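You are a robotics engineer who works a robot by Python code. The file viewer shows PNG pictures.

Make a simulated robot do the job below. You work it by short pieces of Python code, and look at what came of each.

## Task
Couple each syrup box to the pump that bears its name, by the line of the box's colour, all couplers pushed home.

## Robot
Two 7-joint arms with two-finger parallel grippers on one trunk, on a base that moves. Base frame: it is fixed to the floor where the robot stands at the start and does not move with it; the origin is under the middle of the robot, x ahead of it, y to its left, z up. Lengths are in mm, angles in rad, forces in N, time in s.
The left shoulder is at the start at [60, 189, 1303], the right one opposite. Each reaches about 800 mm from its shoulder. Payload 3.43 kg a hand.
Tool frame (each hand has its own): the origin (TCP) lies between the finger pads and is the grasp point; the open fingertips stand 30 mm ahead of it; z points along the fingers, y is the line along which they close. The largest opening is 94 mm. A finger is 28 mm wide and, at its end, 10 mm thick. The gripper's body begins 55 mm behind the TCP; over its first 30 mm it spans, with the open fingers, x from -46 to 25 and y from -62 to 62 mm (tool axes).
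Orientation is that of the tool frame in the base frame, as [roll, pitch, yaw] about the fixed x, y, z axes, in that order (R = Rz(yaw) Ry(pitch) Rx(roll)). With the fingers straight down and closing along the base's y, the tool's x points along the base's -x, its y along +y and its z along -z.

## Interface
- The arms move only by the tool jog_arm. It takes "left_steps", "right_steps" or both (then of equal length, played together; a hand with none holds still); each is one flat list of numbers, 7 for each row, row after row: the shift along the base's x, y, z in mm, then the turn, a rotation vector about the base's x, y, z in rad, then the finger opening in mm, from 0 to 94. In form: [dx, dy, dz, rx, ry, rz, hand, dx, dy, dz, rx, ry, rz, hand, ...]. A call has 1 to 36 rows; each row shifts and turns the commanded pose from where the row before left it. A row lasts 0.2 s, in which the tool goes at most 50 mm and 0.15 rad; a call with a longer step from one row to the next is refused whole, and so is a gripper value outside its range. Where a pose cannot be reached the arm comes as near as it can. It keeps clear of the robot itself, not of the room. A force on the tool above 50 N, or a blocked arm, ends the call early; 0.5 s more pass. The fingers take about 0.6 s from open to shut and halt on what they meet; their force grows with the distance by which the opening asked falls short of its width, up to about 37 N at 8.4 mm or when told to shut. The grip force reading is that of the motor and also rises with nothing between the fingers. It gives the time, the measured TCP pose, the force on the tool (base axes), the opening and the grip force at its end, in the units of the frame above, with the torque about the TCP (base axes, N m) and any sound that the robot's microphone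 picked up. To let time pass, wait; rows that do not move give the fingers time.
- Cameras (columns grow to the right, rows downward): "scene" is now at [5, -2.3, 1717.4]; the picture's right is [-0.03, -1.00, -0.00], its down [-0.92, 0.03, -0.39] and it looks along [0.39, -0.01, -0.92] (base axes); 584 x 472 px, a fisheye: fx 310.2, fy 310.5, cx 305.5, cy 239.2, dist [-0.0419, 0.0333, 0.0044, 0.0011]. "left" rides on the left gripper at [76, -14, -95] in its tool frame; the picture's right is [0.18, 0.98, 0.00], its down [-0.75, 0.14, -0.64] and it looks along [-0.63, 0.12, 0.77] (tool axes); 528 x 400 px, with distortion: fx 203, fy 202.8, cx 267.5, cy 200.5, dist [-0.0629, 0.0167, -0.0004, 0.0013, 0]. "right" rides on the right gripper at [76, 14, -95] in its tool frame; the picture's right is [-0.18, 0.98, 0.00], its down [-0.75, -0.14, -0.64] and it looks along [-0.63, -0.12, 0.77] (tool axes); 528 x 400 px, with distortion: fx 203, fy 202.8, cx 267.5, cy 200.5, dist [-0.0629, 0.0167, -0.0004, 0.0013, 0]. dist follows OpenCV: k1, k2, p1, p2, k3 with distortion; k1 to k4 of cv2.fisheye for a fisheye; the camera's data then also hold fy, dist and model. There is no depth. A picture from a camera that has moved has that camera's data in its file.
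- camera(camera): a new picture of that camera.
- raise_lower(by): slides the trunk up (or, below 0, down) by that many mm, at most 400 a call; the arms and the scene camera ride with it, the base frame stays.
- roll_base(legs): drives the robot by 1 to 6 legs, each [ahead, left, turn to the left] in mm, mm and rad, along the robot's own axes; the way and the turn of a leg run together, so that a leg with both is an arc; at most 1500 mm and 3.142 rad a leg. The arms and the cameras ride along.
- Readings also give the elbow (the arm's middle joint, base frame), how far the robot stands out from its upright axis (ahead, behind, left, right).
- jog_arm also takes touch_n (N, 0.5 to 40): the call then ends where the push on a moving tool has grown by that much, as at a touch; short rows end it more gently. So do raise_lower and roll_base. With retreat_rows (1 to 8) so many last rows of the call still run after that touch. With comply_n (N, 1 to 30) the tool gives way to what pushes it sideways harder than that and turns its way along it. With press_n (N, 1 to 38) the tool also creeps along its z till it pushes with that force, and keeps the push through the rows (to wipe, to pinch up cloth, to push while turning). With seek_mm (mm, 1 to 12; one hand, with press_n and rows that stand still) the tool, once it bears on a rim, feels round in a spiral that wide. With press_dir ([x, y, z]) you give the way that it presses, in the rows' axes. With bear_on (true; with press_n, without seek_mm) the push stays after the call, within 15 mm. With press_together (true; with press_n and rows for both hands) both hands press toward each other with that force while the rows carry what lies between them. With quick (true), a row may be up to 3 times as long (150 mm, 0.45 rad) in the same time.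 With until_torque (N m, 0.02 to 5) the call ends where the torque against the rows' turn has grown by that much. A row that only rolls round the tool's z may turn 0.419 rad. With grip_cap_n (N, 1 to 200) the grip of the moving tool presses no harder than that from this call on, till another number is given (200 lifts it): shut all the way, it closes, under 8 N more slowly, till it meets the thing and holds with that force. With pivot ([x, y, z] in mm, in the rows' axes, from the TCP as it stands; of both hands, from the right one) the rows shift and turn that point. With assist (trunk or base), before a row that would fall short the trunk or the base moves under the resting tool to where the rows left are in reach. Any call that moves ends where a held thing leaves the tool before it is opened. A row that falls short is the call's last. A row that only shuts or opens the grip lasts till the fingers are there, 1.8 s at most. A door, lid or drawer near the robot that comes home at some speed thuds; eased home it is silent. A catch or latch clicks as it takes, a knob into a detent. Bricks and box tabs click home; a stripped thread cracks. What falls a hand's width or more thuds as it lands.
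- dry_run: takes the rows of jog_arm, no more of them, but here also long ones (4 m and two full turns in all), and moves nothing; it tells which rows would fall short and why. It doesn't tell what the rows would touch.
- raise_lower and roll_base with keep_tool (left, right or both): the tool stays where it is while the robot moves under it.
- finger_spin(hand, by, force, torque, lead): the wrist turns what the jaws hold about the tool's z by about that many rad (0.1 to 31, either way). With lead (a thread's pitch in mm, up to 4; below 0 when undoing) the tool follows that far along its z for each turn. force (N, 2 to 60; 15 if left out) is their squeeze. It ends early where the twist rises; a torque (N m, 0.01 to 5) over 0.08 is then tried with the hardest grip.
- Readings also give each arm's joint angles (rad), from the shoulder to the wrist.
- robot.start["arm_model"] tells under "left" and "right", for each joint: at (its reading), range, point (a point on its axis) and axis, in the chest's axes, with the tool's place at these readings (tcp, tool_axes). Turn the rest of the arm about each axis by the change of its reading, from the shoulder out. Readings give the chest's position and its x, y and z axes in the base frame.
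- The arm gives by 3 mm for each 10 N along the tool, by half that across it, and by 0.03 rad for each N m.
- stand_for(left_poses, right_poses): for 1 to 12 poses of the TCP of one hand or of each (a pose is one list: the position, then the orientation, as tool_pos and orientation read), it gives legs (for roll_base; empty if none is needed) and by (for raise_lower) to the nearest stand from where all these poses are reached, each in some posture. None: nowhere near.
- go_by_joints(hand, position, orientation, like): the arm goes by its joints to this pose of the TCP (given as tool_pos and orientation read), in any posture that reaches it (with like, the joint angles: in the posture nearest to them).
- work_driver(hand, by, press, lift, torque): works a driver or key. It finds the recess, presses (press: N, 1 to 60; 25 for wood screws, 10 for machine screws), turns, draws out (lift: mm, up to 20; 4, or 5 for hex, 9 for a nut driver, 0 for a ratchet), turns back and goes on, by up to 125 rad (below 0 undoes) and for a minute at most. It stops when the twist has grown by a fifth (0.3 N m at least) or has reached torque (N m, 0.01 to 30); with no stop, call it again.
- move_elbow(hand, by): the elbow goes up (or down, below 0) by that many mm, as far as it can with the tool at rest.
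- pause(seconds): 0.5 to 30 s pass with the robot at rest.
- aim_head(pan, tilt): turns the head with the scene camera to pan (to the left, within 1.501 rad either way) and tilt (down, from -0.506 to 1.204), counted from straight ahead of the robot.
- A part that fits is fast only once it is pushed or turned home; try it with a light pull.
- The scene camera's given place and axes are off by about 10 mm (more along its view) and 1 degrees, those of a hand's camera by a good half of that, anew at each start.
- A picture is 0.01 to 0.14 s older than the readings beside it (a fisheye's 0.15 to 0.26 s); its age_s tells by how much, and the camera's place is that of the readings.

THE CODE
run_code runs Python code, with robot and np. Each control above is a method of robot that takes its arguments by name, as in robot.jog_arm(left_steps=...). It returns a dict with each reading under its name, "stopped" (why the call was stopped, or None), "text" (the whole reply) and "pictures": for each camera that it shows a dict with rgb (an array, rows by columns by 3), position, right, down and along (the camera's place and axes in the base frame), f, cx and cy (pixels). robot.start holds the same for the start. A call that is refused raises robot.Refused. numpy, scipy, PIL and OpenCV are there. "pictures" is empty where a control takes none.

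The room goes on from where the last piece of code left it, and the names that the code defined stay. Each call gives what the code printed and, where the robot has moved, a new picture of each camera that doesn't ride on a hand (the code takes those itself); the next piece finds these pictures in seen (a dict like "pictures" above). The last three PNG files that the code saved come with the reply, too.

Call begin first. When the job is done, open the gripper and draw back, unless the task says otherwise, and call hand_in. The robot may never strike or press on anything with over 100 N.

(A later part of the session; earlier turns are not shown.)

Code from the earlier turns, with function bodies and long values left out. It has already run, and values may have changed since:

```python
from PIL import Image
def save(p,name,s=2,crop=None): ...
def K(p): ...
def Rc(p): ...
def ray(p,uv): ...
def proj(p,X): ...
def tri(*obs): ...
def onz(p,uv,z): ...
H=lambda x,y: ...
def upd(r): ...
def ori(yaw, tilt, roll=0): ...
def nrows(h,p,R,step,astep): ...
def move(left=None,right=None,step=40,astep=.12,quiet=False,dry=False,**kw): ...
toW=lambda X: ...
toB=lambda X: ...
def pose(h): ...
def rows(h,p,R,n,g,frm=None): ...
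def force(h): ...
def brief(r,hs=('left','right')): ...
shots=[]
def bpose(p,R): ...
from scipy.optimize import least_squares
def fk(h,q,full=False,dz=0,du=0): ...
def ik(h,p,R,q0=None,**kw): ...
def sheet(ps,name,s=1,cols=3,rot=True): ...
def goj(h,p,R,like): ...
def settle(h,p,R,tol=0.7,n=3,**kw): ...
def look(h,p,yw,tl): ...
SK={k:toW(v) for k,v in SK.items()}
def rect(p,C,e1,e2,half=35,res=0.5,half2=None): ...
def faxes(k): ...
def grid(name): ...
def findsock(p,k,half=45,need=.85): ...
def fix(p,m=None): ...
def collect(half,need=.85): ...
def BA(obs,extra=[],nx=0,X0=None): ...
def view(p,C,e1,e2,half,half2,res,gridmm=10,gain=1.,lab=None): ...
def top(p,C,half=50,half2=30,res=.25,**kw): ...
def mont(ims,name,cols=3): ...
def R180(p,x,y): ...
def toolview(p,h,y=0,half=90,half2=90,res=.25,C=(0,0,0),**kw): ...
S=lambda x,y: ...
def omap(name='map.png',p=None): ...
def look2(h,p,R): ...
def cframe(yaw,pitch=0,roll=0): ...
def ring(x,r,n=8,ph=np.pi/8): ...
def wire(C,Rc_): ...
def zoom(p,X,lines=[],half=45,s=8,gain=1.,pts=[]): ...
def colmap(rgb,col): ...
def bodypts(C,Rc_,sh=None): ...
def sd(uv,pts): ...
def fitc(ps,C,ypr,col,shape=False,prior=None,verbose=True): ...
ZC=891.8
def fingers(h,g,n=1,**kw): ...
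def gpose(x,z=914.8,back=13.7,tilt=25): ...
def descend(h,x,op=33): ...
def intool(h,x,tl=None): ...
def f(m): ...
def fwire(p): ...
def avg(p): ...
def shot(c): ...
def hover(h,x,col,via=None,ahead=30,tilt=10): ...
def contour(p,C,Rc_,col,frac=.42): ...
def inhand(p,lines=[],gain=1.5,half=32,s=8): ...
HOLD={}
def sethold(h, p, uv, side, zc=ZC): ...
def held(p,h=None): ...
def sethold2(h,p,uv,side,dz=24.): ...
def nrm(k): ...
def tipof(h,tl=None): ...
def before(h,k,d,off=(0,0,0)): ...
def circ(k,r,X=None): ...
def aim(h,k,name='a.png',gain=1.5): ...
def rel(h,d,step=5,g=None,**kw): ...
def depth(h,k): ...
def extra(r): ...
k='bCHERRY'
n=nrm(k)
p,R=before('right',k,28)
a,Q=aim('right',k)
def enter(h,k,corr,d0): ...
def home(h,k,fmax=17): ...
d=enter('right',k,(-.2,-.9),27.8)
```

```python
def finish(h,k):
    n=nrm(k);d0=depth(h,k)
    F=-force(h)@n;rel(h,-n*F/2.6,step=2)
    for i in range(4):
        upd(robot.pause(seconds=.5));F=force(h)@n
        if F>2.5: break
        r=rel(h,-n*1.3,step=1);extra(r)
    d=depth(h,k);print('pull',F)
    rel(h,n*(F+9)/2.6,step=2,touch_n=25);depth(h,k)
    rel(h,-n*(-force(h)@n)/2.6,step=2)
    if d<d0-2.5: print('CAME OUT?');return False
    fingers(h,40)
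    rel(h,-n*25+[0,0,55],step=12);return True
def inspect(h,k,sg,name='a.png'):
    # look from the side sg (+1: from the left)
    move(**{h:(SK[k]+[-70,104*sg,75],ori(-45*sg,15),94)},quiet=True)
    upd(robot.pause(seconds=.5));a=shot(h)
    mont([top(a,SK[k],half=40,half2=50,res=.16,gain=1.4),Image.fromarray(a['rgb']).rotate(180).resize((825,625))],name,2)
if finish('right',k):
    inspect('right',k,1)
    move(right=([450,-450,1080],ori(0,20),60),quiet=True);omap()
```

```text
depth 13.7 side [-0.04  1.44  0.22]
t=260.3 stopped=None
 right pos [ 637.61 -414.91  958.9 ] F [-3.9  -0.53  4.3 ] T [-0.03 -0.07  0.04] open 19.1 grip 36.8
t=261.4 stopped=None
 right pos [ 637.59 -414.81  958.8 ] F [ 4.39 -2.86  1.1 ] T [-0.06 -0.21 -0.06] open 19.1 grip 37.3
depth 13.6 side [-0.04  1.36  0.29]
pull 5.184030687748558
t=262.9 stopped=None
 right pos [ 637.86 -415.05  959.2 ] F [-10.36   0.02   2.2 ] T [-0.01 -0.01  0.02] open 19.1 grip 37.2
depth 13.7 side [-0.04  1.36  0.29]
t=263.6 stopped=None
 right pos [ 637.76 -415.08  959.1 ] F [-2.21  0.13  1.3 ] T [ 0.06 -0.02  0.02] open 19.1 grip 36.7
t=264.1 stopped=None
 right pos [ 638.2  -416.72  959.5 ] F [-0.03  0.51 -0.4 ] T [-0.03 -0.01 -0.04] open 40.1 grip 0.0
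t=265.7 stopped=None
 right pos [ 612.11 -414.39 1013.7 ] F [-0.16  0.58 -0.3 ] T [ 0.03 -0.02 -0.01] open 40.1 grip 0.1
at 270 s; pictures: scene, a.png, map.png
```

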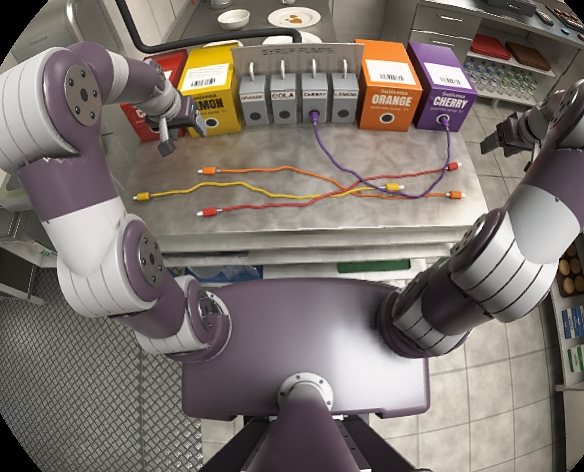

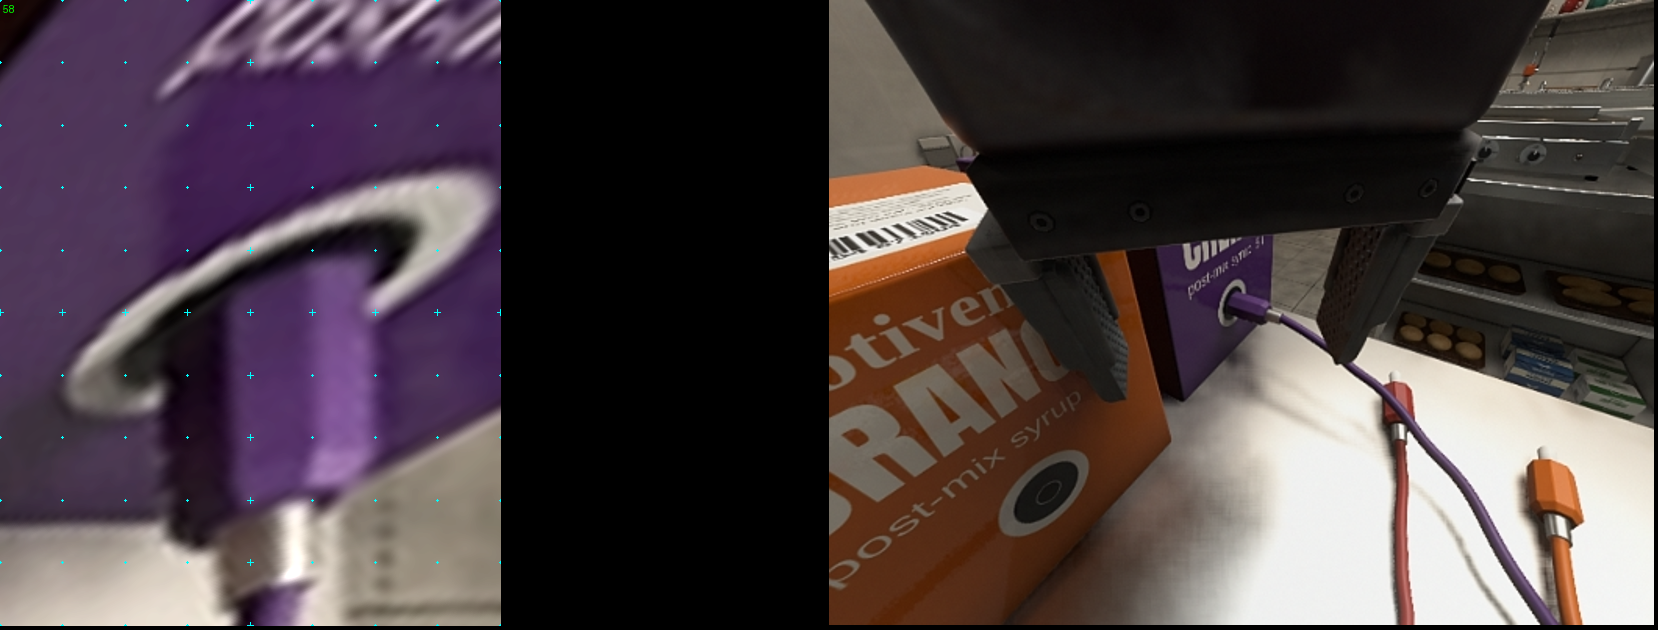

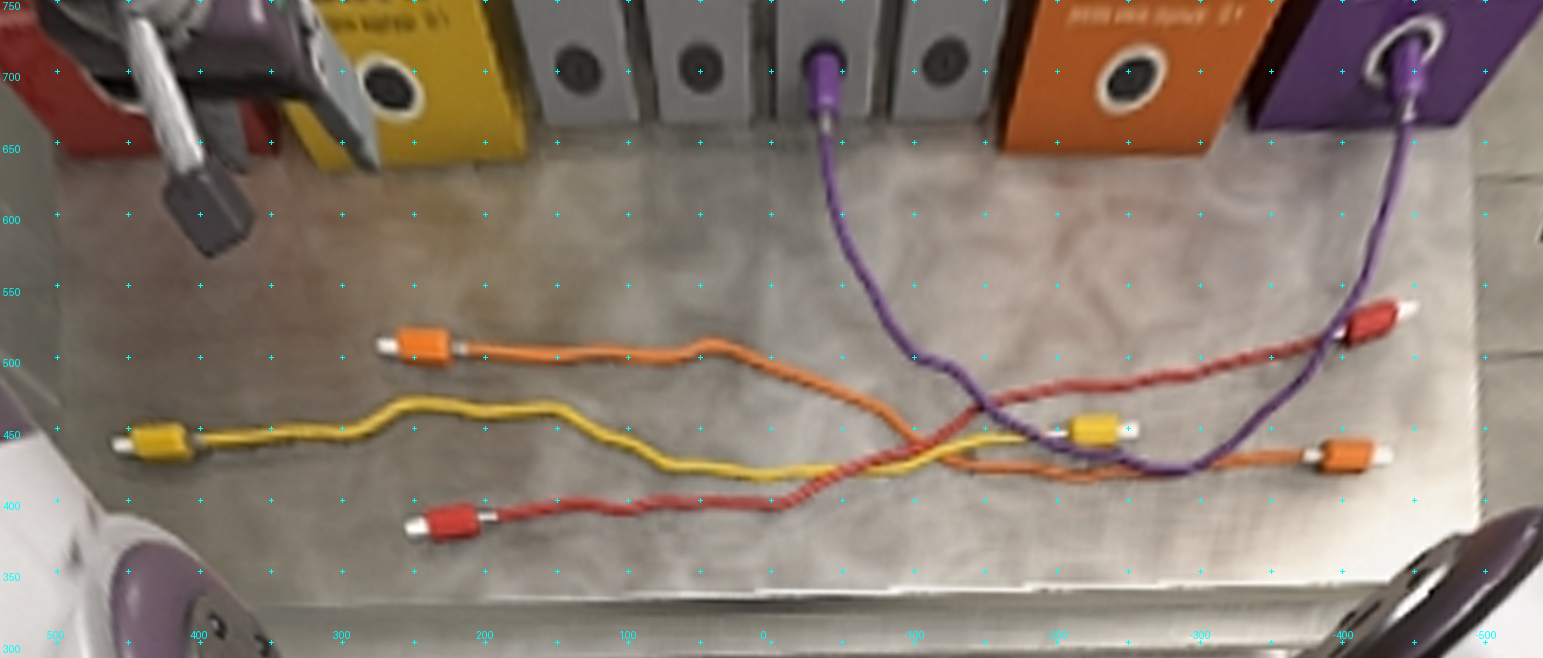

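```python
xr=hover('right',np.array([524,-417,ZC,-73]),'red',via=([500,-430,1030],ori(-40,12),34))
Image.open('a.png').save('b.png')
xl=hover('left',np.array([385,222,ZC,96]),'red',via=([430,250,1030],ori(45,10),34))
```

```text
t=273.2 stopped=None
 right pos [ 531.76 -448.35  968.4 ] F [-0.07 -0.12 -0.3 ] T [ 0.01 -0.01 -0.02] open 34.1 grip 0.1
  err right [-1.01 -2.66 -1.6 ] [-0.12  0.29 -0.21] q [0.492, 0.6, 0.354, 1.283, -0.18, 0.791, 0.909]
red [ 525.27 -417.31  891.8   -74.14   -0.      0.63   16.     10.7     3.5     7.3 ] res [(60, 0.11)]
t=277.6 stopped=None
 left pos [381.62 250.3  971.2 ] F [ 0.29  1.22 -0.2 ] T [ 0.   -0.04  0.03] open 33.8 grip 0.0
  err left [-0.24 -1.54  1.2 ] [0.13 0.1  0.07] q [0.093, 0.098, 0.433, 2.11, -0.358, 0.531, 1.892]
red [383.94 222.19 891.8   99.59   0.    -3.02  16.    10.7    3.5    7.3 ] res [(61, 0.09)]
at 278 s; pictures: scene, b.png, a.png
```

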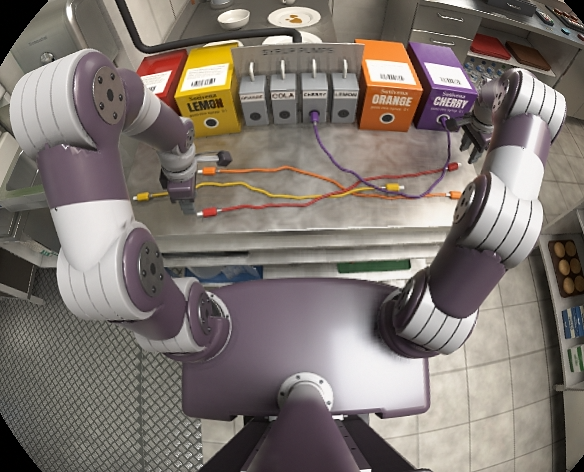

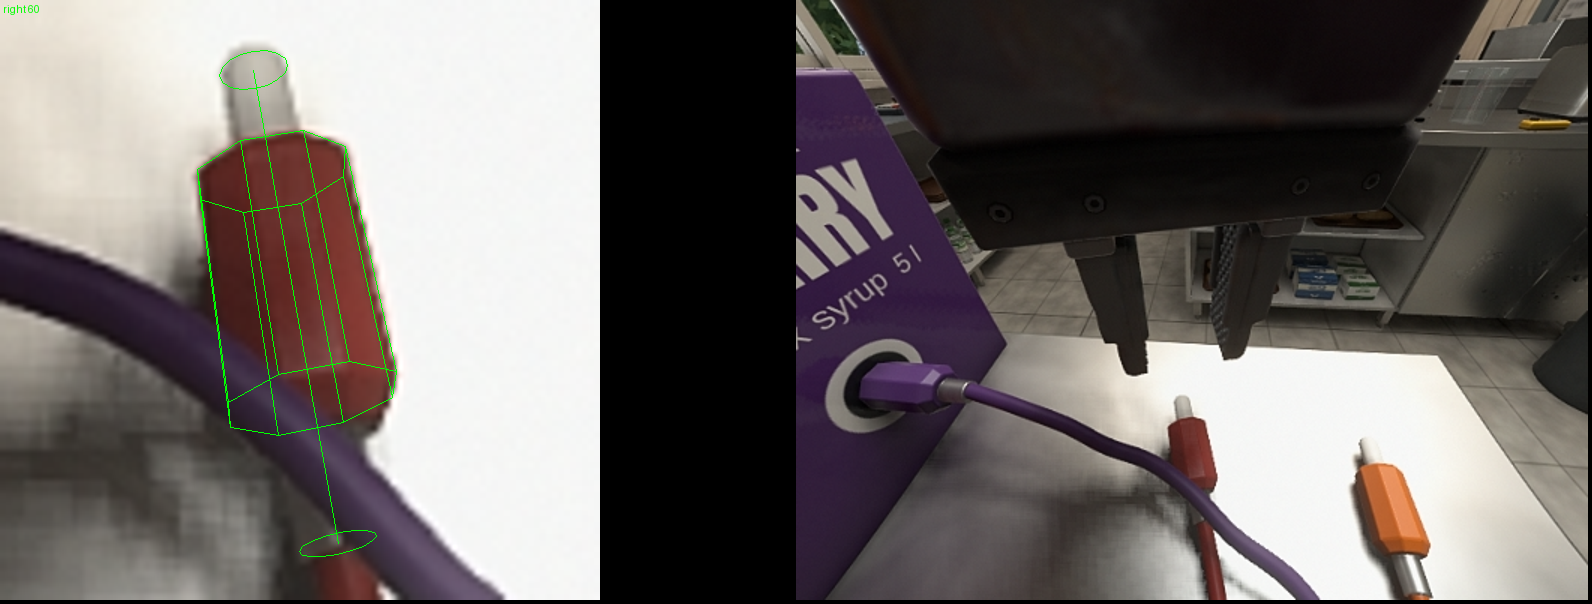

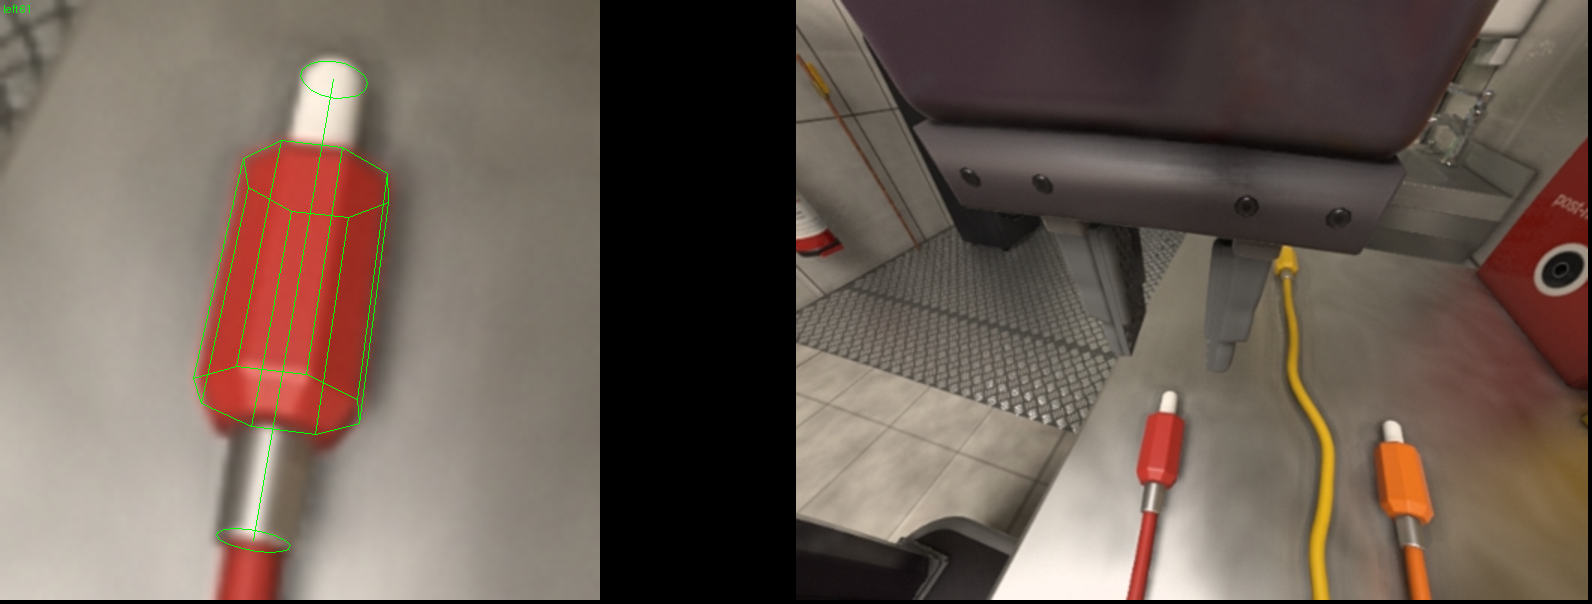

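```python
p,R=gpose(xr);d=np.array([np.cos(np.radians(xr[3])),np.sin(np.radians(xr[3])),0])
move(right=(p+28*d+[0,0,50],R,33),quiet=True)
move(right=(p+28*d+[0,0,3],R,33),step=5,touch_n=4)
move(right=(p+[0,0,3],R,33),step=4,touch_n=4)
move(right=(p,R,33),step=1.5,touch_n=4)
b0=shot('right')
p,R=gpose(xl);move(left=(p+[0,0,50],R,33),quiet=True)
a0=descend('left',xl)
sheet([a0,b0],'b.png',1.5,2)
```

```text
t=281.7 stopped=None
 right pos [ 530.35 -432.26  917.5 ] F [ 0.08 -0.7   0.1 ] T [ 0.01 -0.04  0.  ] open 32.8 grip 0.1
  err right [ 1.18 -1.2  -0.3 ] [-0.11  0.05  0.15] q [0.375, 0.524, 0.588, 1.354, -0.747, 0.522, 1.55]
t=283.7 stopped=None
 right pos [ 522.16 -405.57  916.9 ] F [ 0.81 -0.71 -0.4 ] T [ 0.05 -0.03 -0.04] open 32.8 grip 0.3
  err right [ 0.64 -1.44 -0.9 ] [-0.08 -0.06  0.14] q [0.323, 0.456, 0.646, 1.403, -0.792, 0.517, 1.653]
t=284.5 stopped=None
 right pos [ 521.72 -402.38  913.9 ] F [ 1.3 -1.   0.8] T [-0.01 -0.02 -0.03] open 32.8 grip 0.1
  err right [ 0.2   1.75 -0.9 ] [-0.08 -0.06  0.14] q [0.321, 0.454, 0.653, 1.405, -0.801, 0.513, 1.663]
t=289.7 stopped=None
 left pos [389.47 207.47 915.8 ] F [-0.44  0.09 -1.1 ] T [ 0.   -0.01  0.03] open 33.2 grip 0.1
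  err left [ 3.25 -1.21  1.  ] [-0.03  0.08 -0.06] q [-0.213, 0.265, 0.609, 1.925, -0.719, 0.639, 2.592]
at 290 s; pictures: scene, b.png
```

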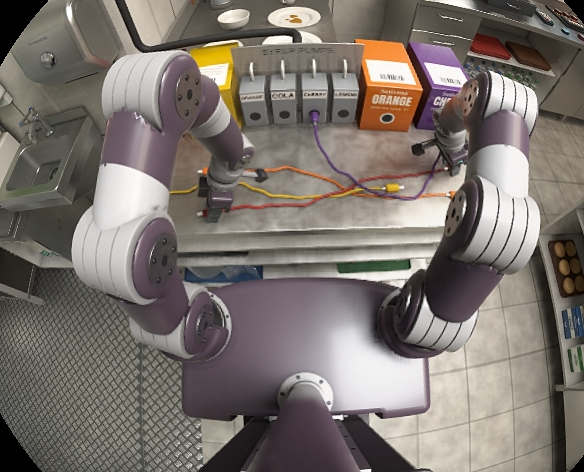

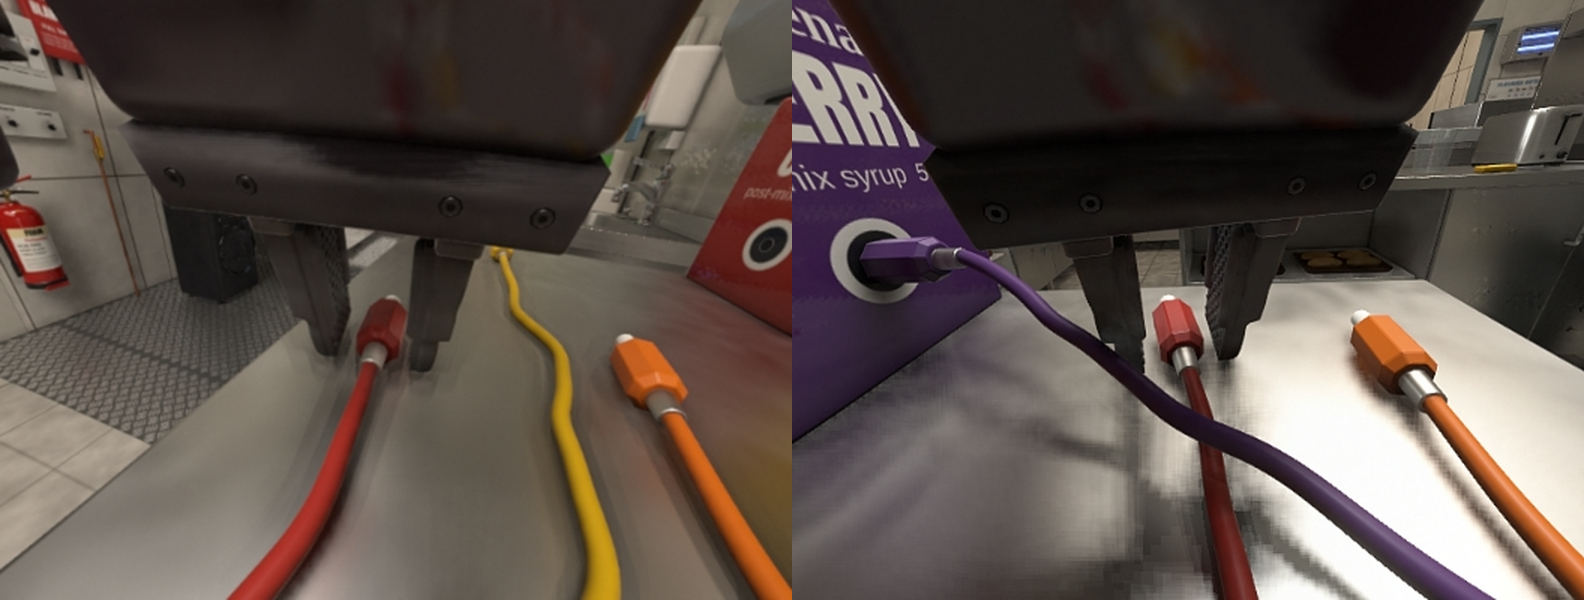

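```python
fingers('left',0);fingers('right',0)
a1=shot('left');b1=shot('right')
mont([inhand(a1,gain=1.6,s=10),inhand(b1,gain=1.6,s=10)],'a.png',2)
```

```text
t=290.9 stopped=None
 left pos [385.97 207.78 913.  ] F [ 0.26  0.59 -0.1 ] T [-0.01 -0.03  0.  ] open 19.3 grip 36.8
t=291.5 stopped=None
 right pos [ 519.4  -404.55  914.6 ] F [-0.39  0.31 -0.2 ] T [-0.01 -0.02 -0.06] open 19.0 grip 37.0
at 292 s; pictures: scene, a.png
```

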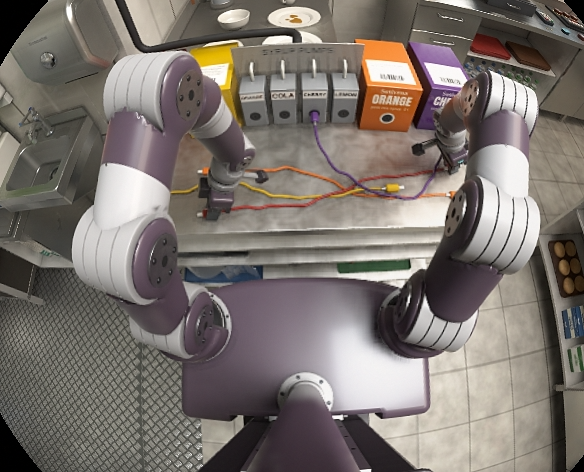

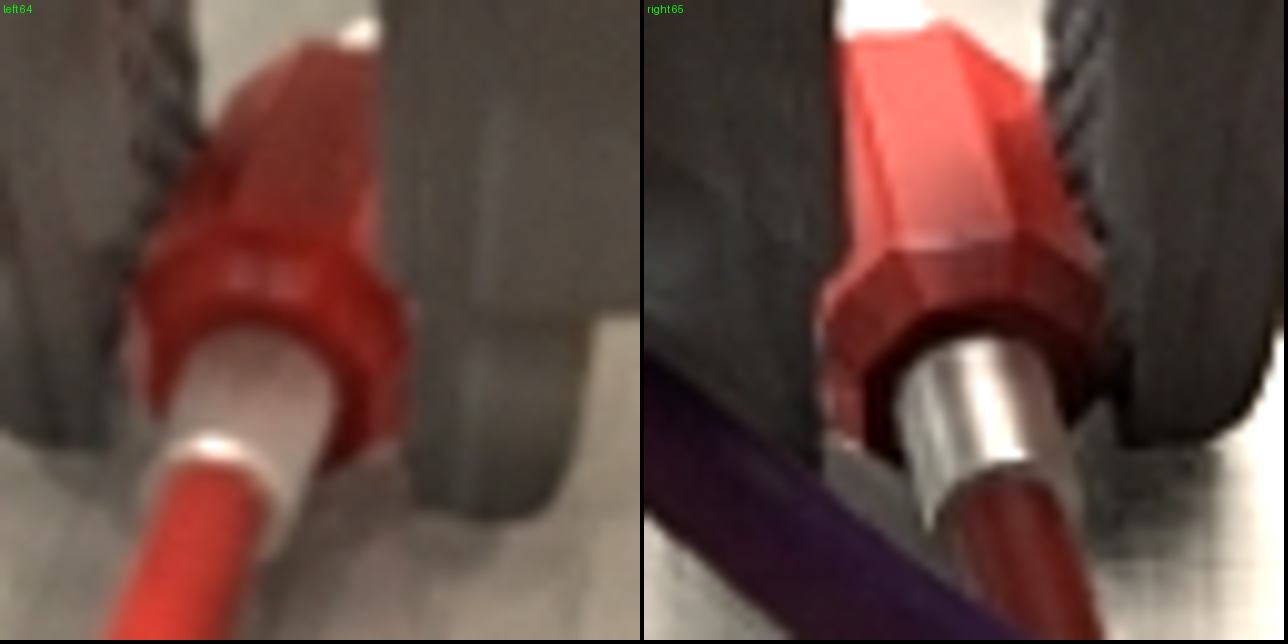

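```python
sethold2('left',a1,a1['unz'](306,41),1);sethold2('right',b1,b1['unz'](950-644,23),-1)
move(left=([383,205,935],ori(95,25)),right=([490,-402,945],ori(-78,25)),step=8,touch_n=6)
move(left=([370,205,975],ori(90,25)),right=([420,-400,975],ori(-88,25)),step=10,touch_n=6)
c=omap('a.png')
move(left=([350,205,1000],ori(88,25)),right=([345,-395,1000],ori(-88,25)),step=10,touch_n=6)
c=omap()
```

```text
left centre in tool [-4.26  1.77 28.66] world [381.15 223.99 889.48] tcp [385.59 208.28 913.48]
right centre in tool [-6.44 -0.97 29.5 ] world [ 524.4  -422.39  890.16] tcp [ 520.52 -404.46  914.16]
t=293.7 stopped=None
 left pos [382.08 207.25 936.4 ] F [0.36 0.2  0.4 ] T [-0.02  0.    0.  ] open 19.2 grip 37.1
 right pos [ 489.79 -398.72  945.2 ] F [ 0.48 -1.01 -0.1 ] T [ 0.02  0.01 -0.01] open 19.0 grip 37.0
  err left [-0.92  2.25  1.4 ] [-0.12 -0.2   0.33] q [-0.227, 0.182, 0.588, 1.993, -0.723, 0.648, 2.527]
  err right [-0.21  3.28  0.2 ] [0.   0.08 0.45] q [0.328, 0.305, 0.672, 1.522, -0.78, 0.543, 1.689]
t=297.2 stopped=None
 left pos [369.68 204.45 973.9 ] F [ 0.53 -0.06  0.1 ] T [ 0.02 -0.    0.  ] open 19.2 grip 36.9
 right pos [ 421.44 -400.99  974.3 ] F [ 0.7   0.08 -1.2 ] T [-0.01  0.02 -0.01] open 19.0 grip 37.3
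  err left [-0.32 -0.55 -1.1 ] [ 0.21  0.24 -0.37] q [-0.257, 0.061, 0.534, 2.087, -0.693, 0.702, 2.403]
  err right [ 1.44 -0.99 -0.7 ] [ 0.08  0.03 -0.41] q [0.379, 0.087, 0.724, 1.7, -0.771, 0.592, 1.808]
t=301.0 stopped=None
 left pos [ 350.8   204.98 1000.3 ] F [-0.68  0.23 -0.3 ] T [-0.02 -0.01 -0.02] open 19.2 grip 37.0
 right pos [ 344.87 -395.72 1000.6 ] F [ 0.24 -0.14 -1.2 ] T [-0.01  0.02  0.04] open 19.0 grip 37.3
  err left [ 0.8  -0.02  0.3 ] [-0.25  0.04  0.21] q [-0.272, -0.044, 0.525, 2.161, -0.665, 0.721, 2.361]
  err right [-0.13 -0.72  0.6 ] [0.13 0.04 0.28] q [0.464, -0.162, 0.737, 1.99, -0.85, 0.515, 1.81]
at 301 s; pictures: scene, a.png, map.png
```

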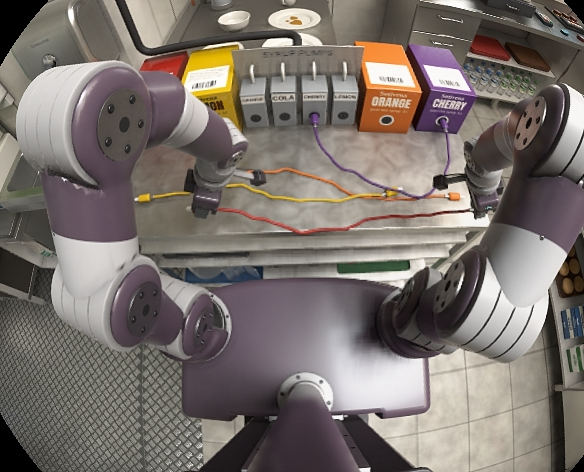

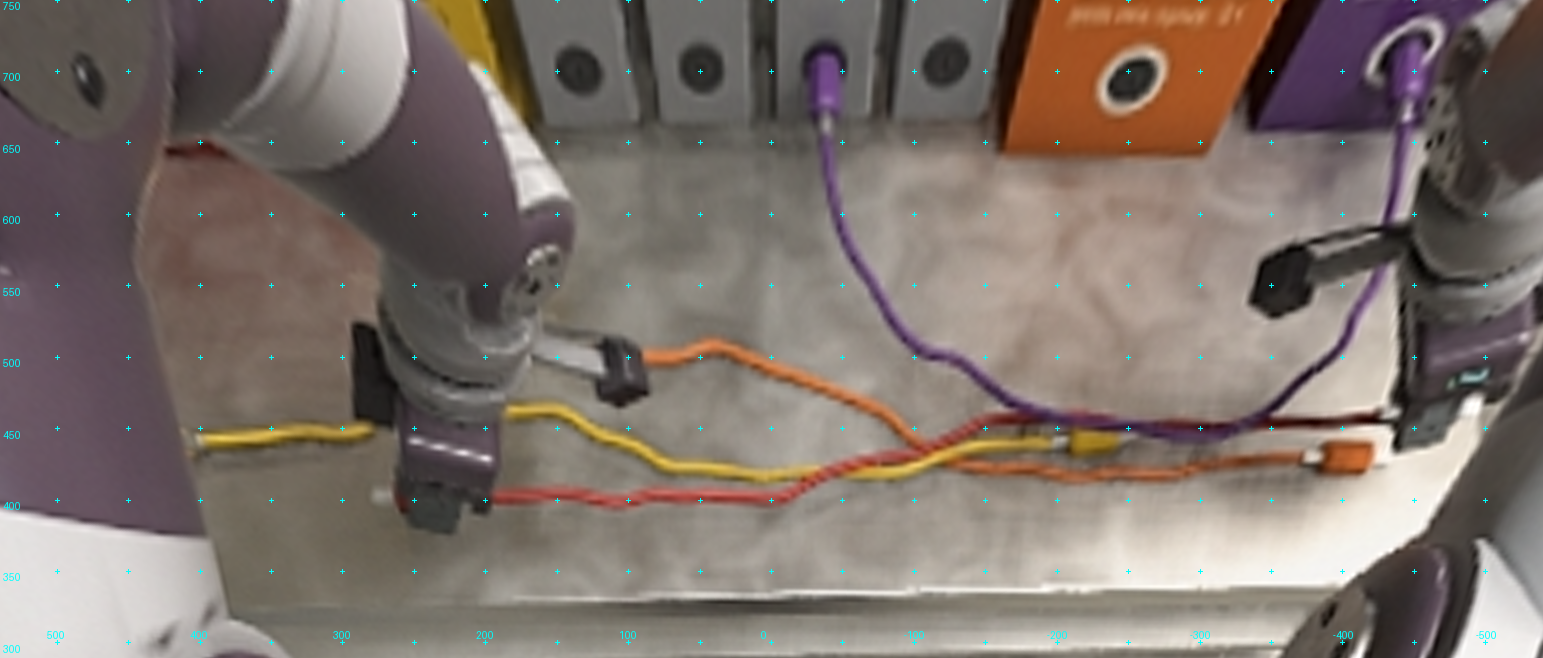

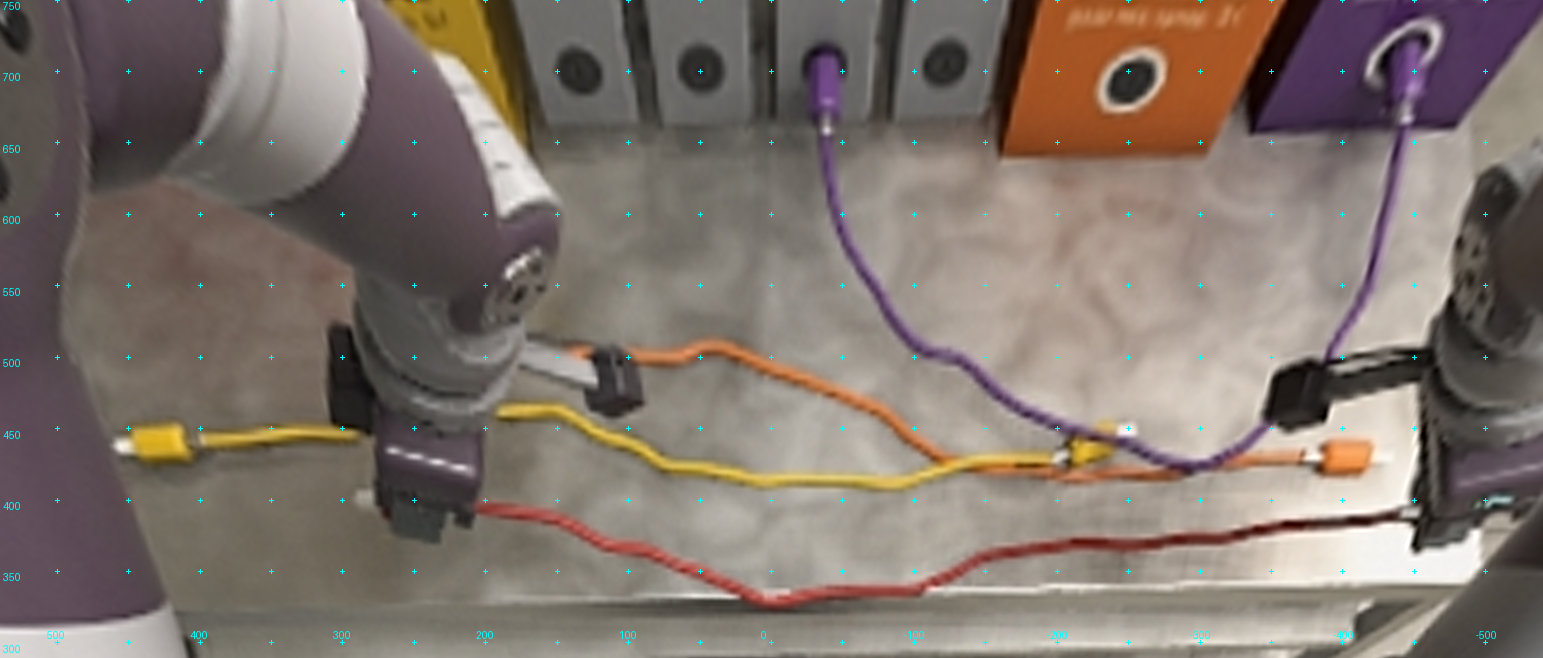

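```python
wp=[(([400,280,1090],ori(70,25)),([400,-300,1090],ori(-70,25))),
    (([470,380,1110],ori(35,25)),([470,-110,1110],ori(-35,25))),
    (([550,426,1080],ori(1.6,25)),([560,46,1080],ori(1.4,25)))]
for l,r_ in wp:
    t=move(left=l,right=r_,step=20,astep=.08,dry=True)['text']
    if 'every row' not in t: break
    r=move(left=l,right=r_,step=20,astep=.08)
    if r['stopped']: break
a=shot('left');b=shot('right')
mont([inhand(a,wire(*held(a)),gain=1.6,s=10),inhand(b,wire(*held(b)),gain=1.6,s=10)],'a.png',2);c=omap()
```

```text
every row is in reach
t=303.8 stopped=None
 left pos [ 398.51  280.4  1089.5 ] F [-0.17 -0.15 -0.2 ] T [ 0.02 -0.01 -0.02] open 19.2 grip 37.3
 right pos [ 400.17 -300.36 1091.6 ] F [ 0.34 -0.12 -0.7 ] T [-0.01  0.02  0.  ] open 19.0 grip 36.7
  err left [-1.49  0.4  -0.5 ] [-0.15 -0.03 -0.  ] q [0.038, -0.202, 0.469, 2.03, -0.599, 0.761, 1.602]
  err right [ 0.17 -0.36  1.6 ] [ 0.03  0.15 -0.18] q [0.108, -0.222, 0.504, 1.998, -0.59, 0.754, 1.534]
every row is in reach
t=307.1 stopped=None
 left pos [ 472.76  380.01 1109.8 ] F [ 0.42 -0.41 -0.4 ] T [ 0.02 -0.03 -0.06] open 19.2 grip 36.9
 right pos [ 470.18 -108.4  1108.2 ] F [0.75 0.3  0.3 ] T [-0.03  0.02  0.  ] open 19.0 grip 36.6
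  err left [ 2.76  0.01 -0.2 ] [ 0.02 -0.17 -0.07] q [0.438, 0.031, 0.321, 1.85, -0.147, 0.508, 0.283]
  err right [ 0.18  1.6  -1.8 ] [-0.05 -0.22  0.1 ] q [-0.412, -0.052, 0.443, 1.805, -0.543, 0.782, 1.388]
every row is in reach
t=309.7 stopped=None
 left pos [ 547.87  426.95 1079.7 ] F [ 0.03 -0.51  0.3 ] T [-0.    0.01  0.02] open 19.2 grip 37.3
 right pos [ 558.32   46.38 1080.6 ] F [-0.32  0.43 -0.3 ] T [ 0.02  0.01 -0.01] open 19.0 grip 36.8
  err left [-2.13  0.95 -0.3 ] [-0.34 -0.11 -0.14] q [0.576, 0.375, 0.279, 1.464, 0.37, 0.679, -0.805]
  err right [-1.68  0.38  0.6 ] [ 0.29  0.08 -0.05] q [-0.555, 0.365, 0.33, 1.401, -0.34, 0.689, 0.764]
at 310 s; pictures: scene, a.png, map.png
```

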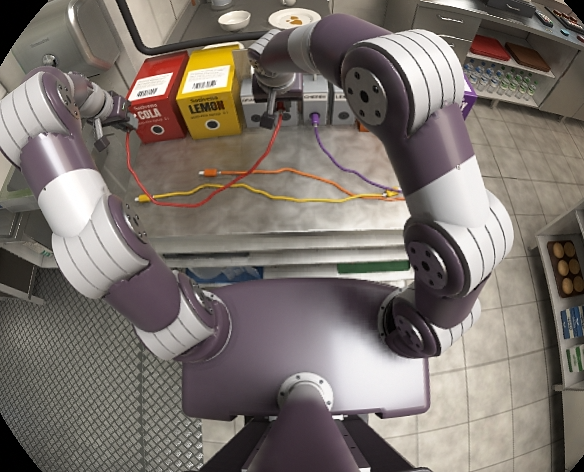

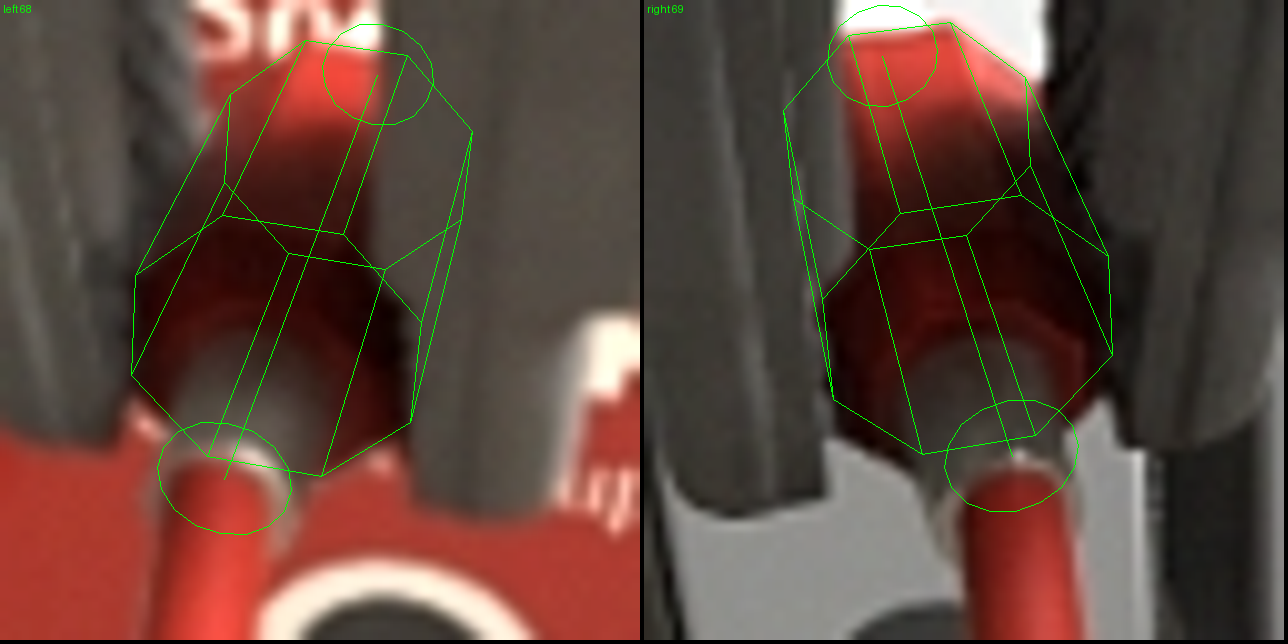

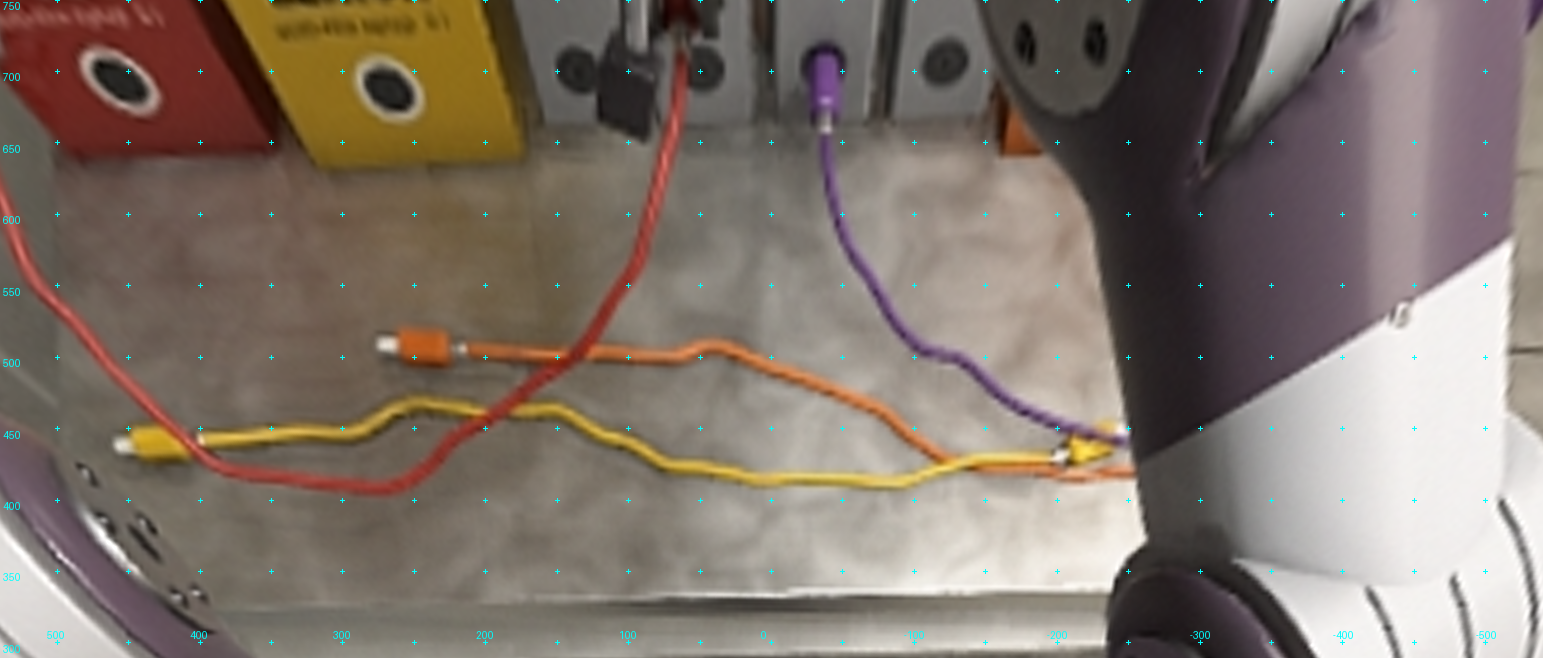

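```python
FP={'fl':[16,4.1,9.9],'fr':[16,-4.1,9.9],'rl':[-12.5,4.1,9.9],'rr':[-12.5,-4.1,9.9],'j':[-16,0,5.2],'rim':[-28,0,5.2]}
def fithold(p,pts,axial,s=10,half=32,set_=True):
    inhand(p,s=s,half=half);P,R=p['tool'];d=R.apply([-1,0,0]);yaw=np.degrees(np.arctan2(d[1],d[0]));Y=cframe(yaw)
    uv={k:np.array(p['unz'](*v)) for k,v in pts.items()}
    def f(x):
        C=P+Y.apply(x[:3]);Rc_=cframe(yaw+x[4],x[3])
        return np.r_[np.concatenate([proj(p,C+Rc_.apply(FP[k]))-uv[k] for k in uv])/.4,(x[0]-axial)/1.5,x[4]/.7]
    s_=least_squares(f,[axial,0,-24,0,0]);x=s_.x
    print(p['cam'],p['id'],'axial,side,up,pitch,yaw',x,'res',s_.fun)
    if set_: HOLD[p['cam']]=(R.inv().apply(Y.apply(x[:3])),R.inv()*cframe(yaw+x[4],x[3]))
    return x
fithold(shots[42],{'fl':(246,42),'j':(210,272),'rim':(180,352)},13.5,s=8,set_=False)
fithold(shots[50],{'fr':(237,42),'rl':(205,199),'rr':(285,190),'j':(268,267),'rim':(293,362)},13.5,s=8,set_=False)
fithold(a1,{'fl':(306,41),'j':(262,330),'rim':(213,437)},14)
fithold(b1,{'fr':(306,23),'rl':(253,250),'rr':(368,238),'j':(340,337),'rim':(376,460)},13.5)
mont([inhand(a,wire(*held(a)),gain=1.6,s=10),inhand(b,wire(*held(b)),gain=1.6,s=10)],'a.png',2)
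```

```text
left 42 axial,side,up,pitch,yaw [ 13.56   1.42 -24.5   -0.03  -0.27] res [ 0.47 -0.41 -0.83  1.29  0.41 -0.88  0.04 -0.39]
right 50 axial,side,up,pitch,yaw [ 14.03   0.24 -24.41   1.27   0.73] res [-0.28  0.65  1.45 -1.86 -4.15  0.09  2.18 -0.4   0.64  1.49  0.35  1.04]
left 64 axial,side,up,pitch,yaw [ 13.82   1.69 -23.33   1.97  -0.66] res [ 0.41 -0.16  0.4   0.6  -0.68 -0.42 -0.12 -0.94]
right 65 axial,side,up,pitch,yaw [ 13.27  -0.14 -22.61   5.37   0.38] res [ 0.63 -0.02 -0.91 -1.18 -3.15  0.52  1.92  0.45  1.46  0.24 -0.16  0.55]
at 310 s; pictures: a.png
```

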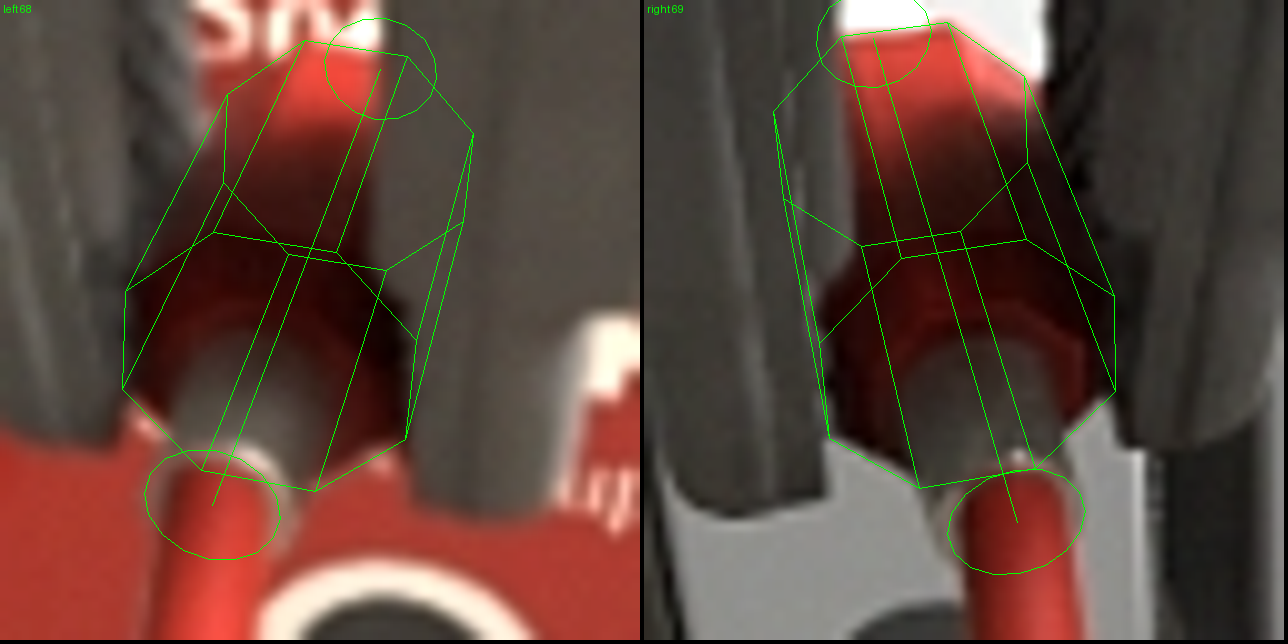

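```python
k='bCOLA';n=nrm(k)
p,R=before('left',k,28);print(p)
move(left=(p+[0,0,40],R),step=15,touch_n=6,quiet=True)
move(left=(p,R),step=15,touch_n=6)
a,Q=aim('left',k)
```

```text
[576.59 421.86 958.45]
t=316.7 stopped=None
 left pos [575.87 422.13 958.5 ] F [-0.84 -0.33 -0.6 ] T [ 0.01 -0.03  0.02] open 19.2 grip 37.2
  err left [-0.73  0.27  0.05] [ 0.23 -0.01 -0.01] q [0.522, 0.592, 0.391, 1.381, 0.445, 0.442, -0.86]
dist 28.902586861234944 aim point - socket [-0.01  0.48 -0.55]
at 317 s; pictures: scene, a.png
```

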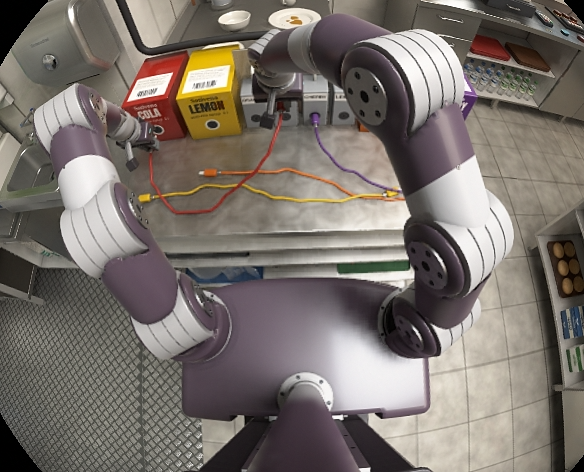

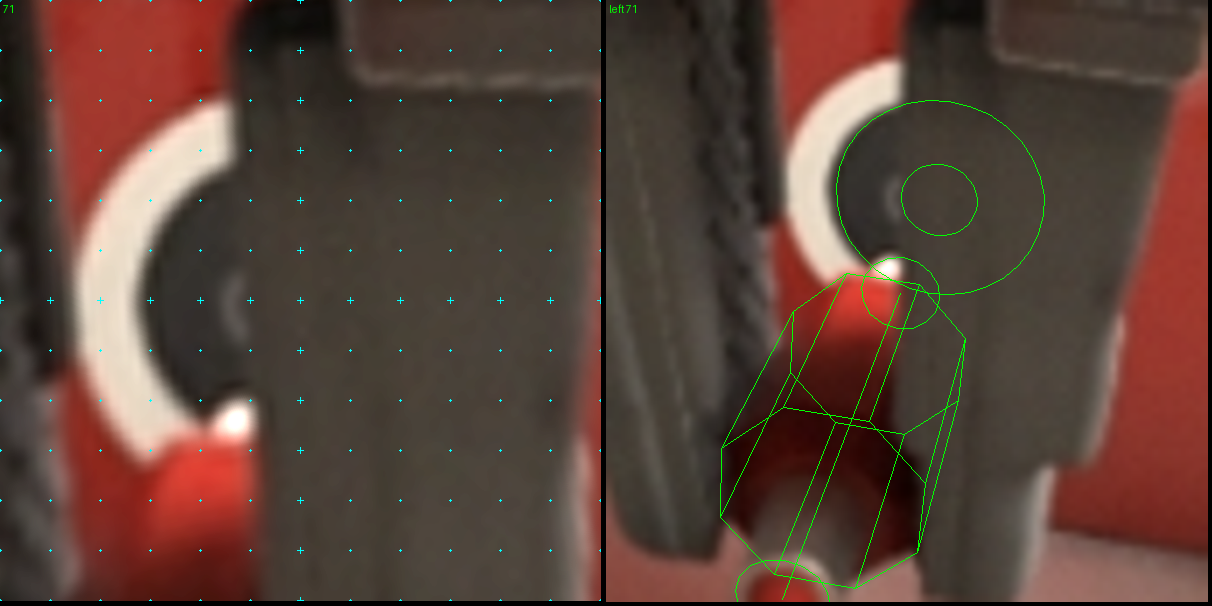

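```python
d=enter('left',k,(.8,.8),28.9)
if d and d>3.5: print('snap',home('left',k))
```

```text
t=318.7 stopped=None
 left pos [597.68 423.42 957.9 ] F [0.38 0.52 0.  ] T [ 0.01 -0.04  0.02] open 19.2 grip 37.6
depth -6.9 side [-0.03  0.95 -0.58]
t=321.4 stopped=None
 left pos [612.32 423.62 957.7 ] F [-4.09 -3.27 -1.5 ] T [-0.08  0.15 -0.08] open 19.2 grip 36.9
depth 7.6 side [-0.01  0.47 -1.1 ]
t=322.3 stopped=None
 left pos [614.85 423.46 958.5 ] F [-7.3  -2.89 -0.7 ] T [-0.03  0.17 -0.1 ] open 19.2 grip 36.9
depth 10.1 side [-0.01  0.48 -0.39]
t=323.1 stopped=None
 left pos [614.83 423.15 958.4 ] F [-10.49  -0.64  -0.1 ] T [0.01 0.2  0.01] open 19.2 grip 37.4
depth 10.0 side [-0.01  0.3  -0.58]
t=323.9 stopped=None
 left pos [615.08 422.59 959.  ] F [-13.22  -0.13  -0.7 ] T [-0.    0.28  0.  ] open 19.2 grip 37.1
depth 10.2 side [ 0.01 -0.19 -0.06]
t=324.6 stopped=None
 left pos [618.6  424.16 957.9 ] F [-11.68  -0.44   1.  ] T [0.03 0.2  0.02] open 19.2 grip 37.0
  heard: snap
  >> heard: snap
depth 13.8 side [-0.03  1.19 -0.98]
t=325.2 stopped=None
 left pos [618.69 424.18 958.  ] F [-12.44  -0.33  -0.3 ] T [0.07 0.23 0.02] open 19.2 grip 36.8
depth 13.9 side [-0.04  1.29 -0.97]
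t=325.8 stopped=None
 left pos [618.74 424.4  958.1 ] F [-17.2  -1.5   0.6] T [-0.02  0.26 -0.08] open 19.2 grip 36.6
depth 13.8 side [-0.03  1.17 -1.06]
snap True
at 326 s; pictures: scene
```

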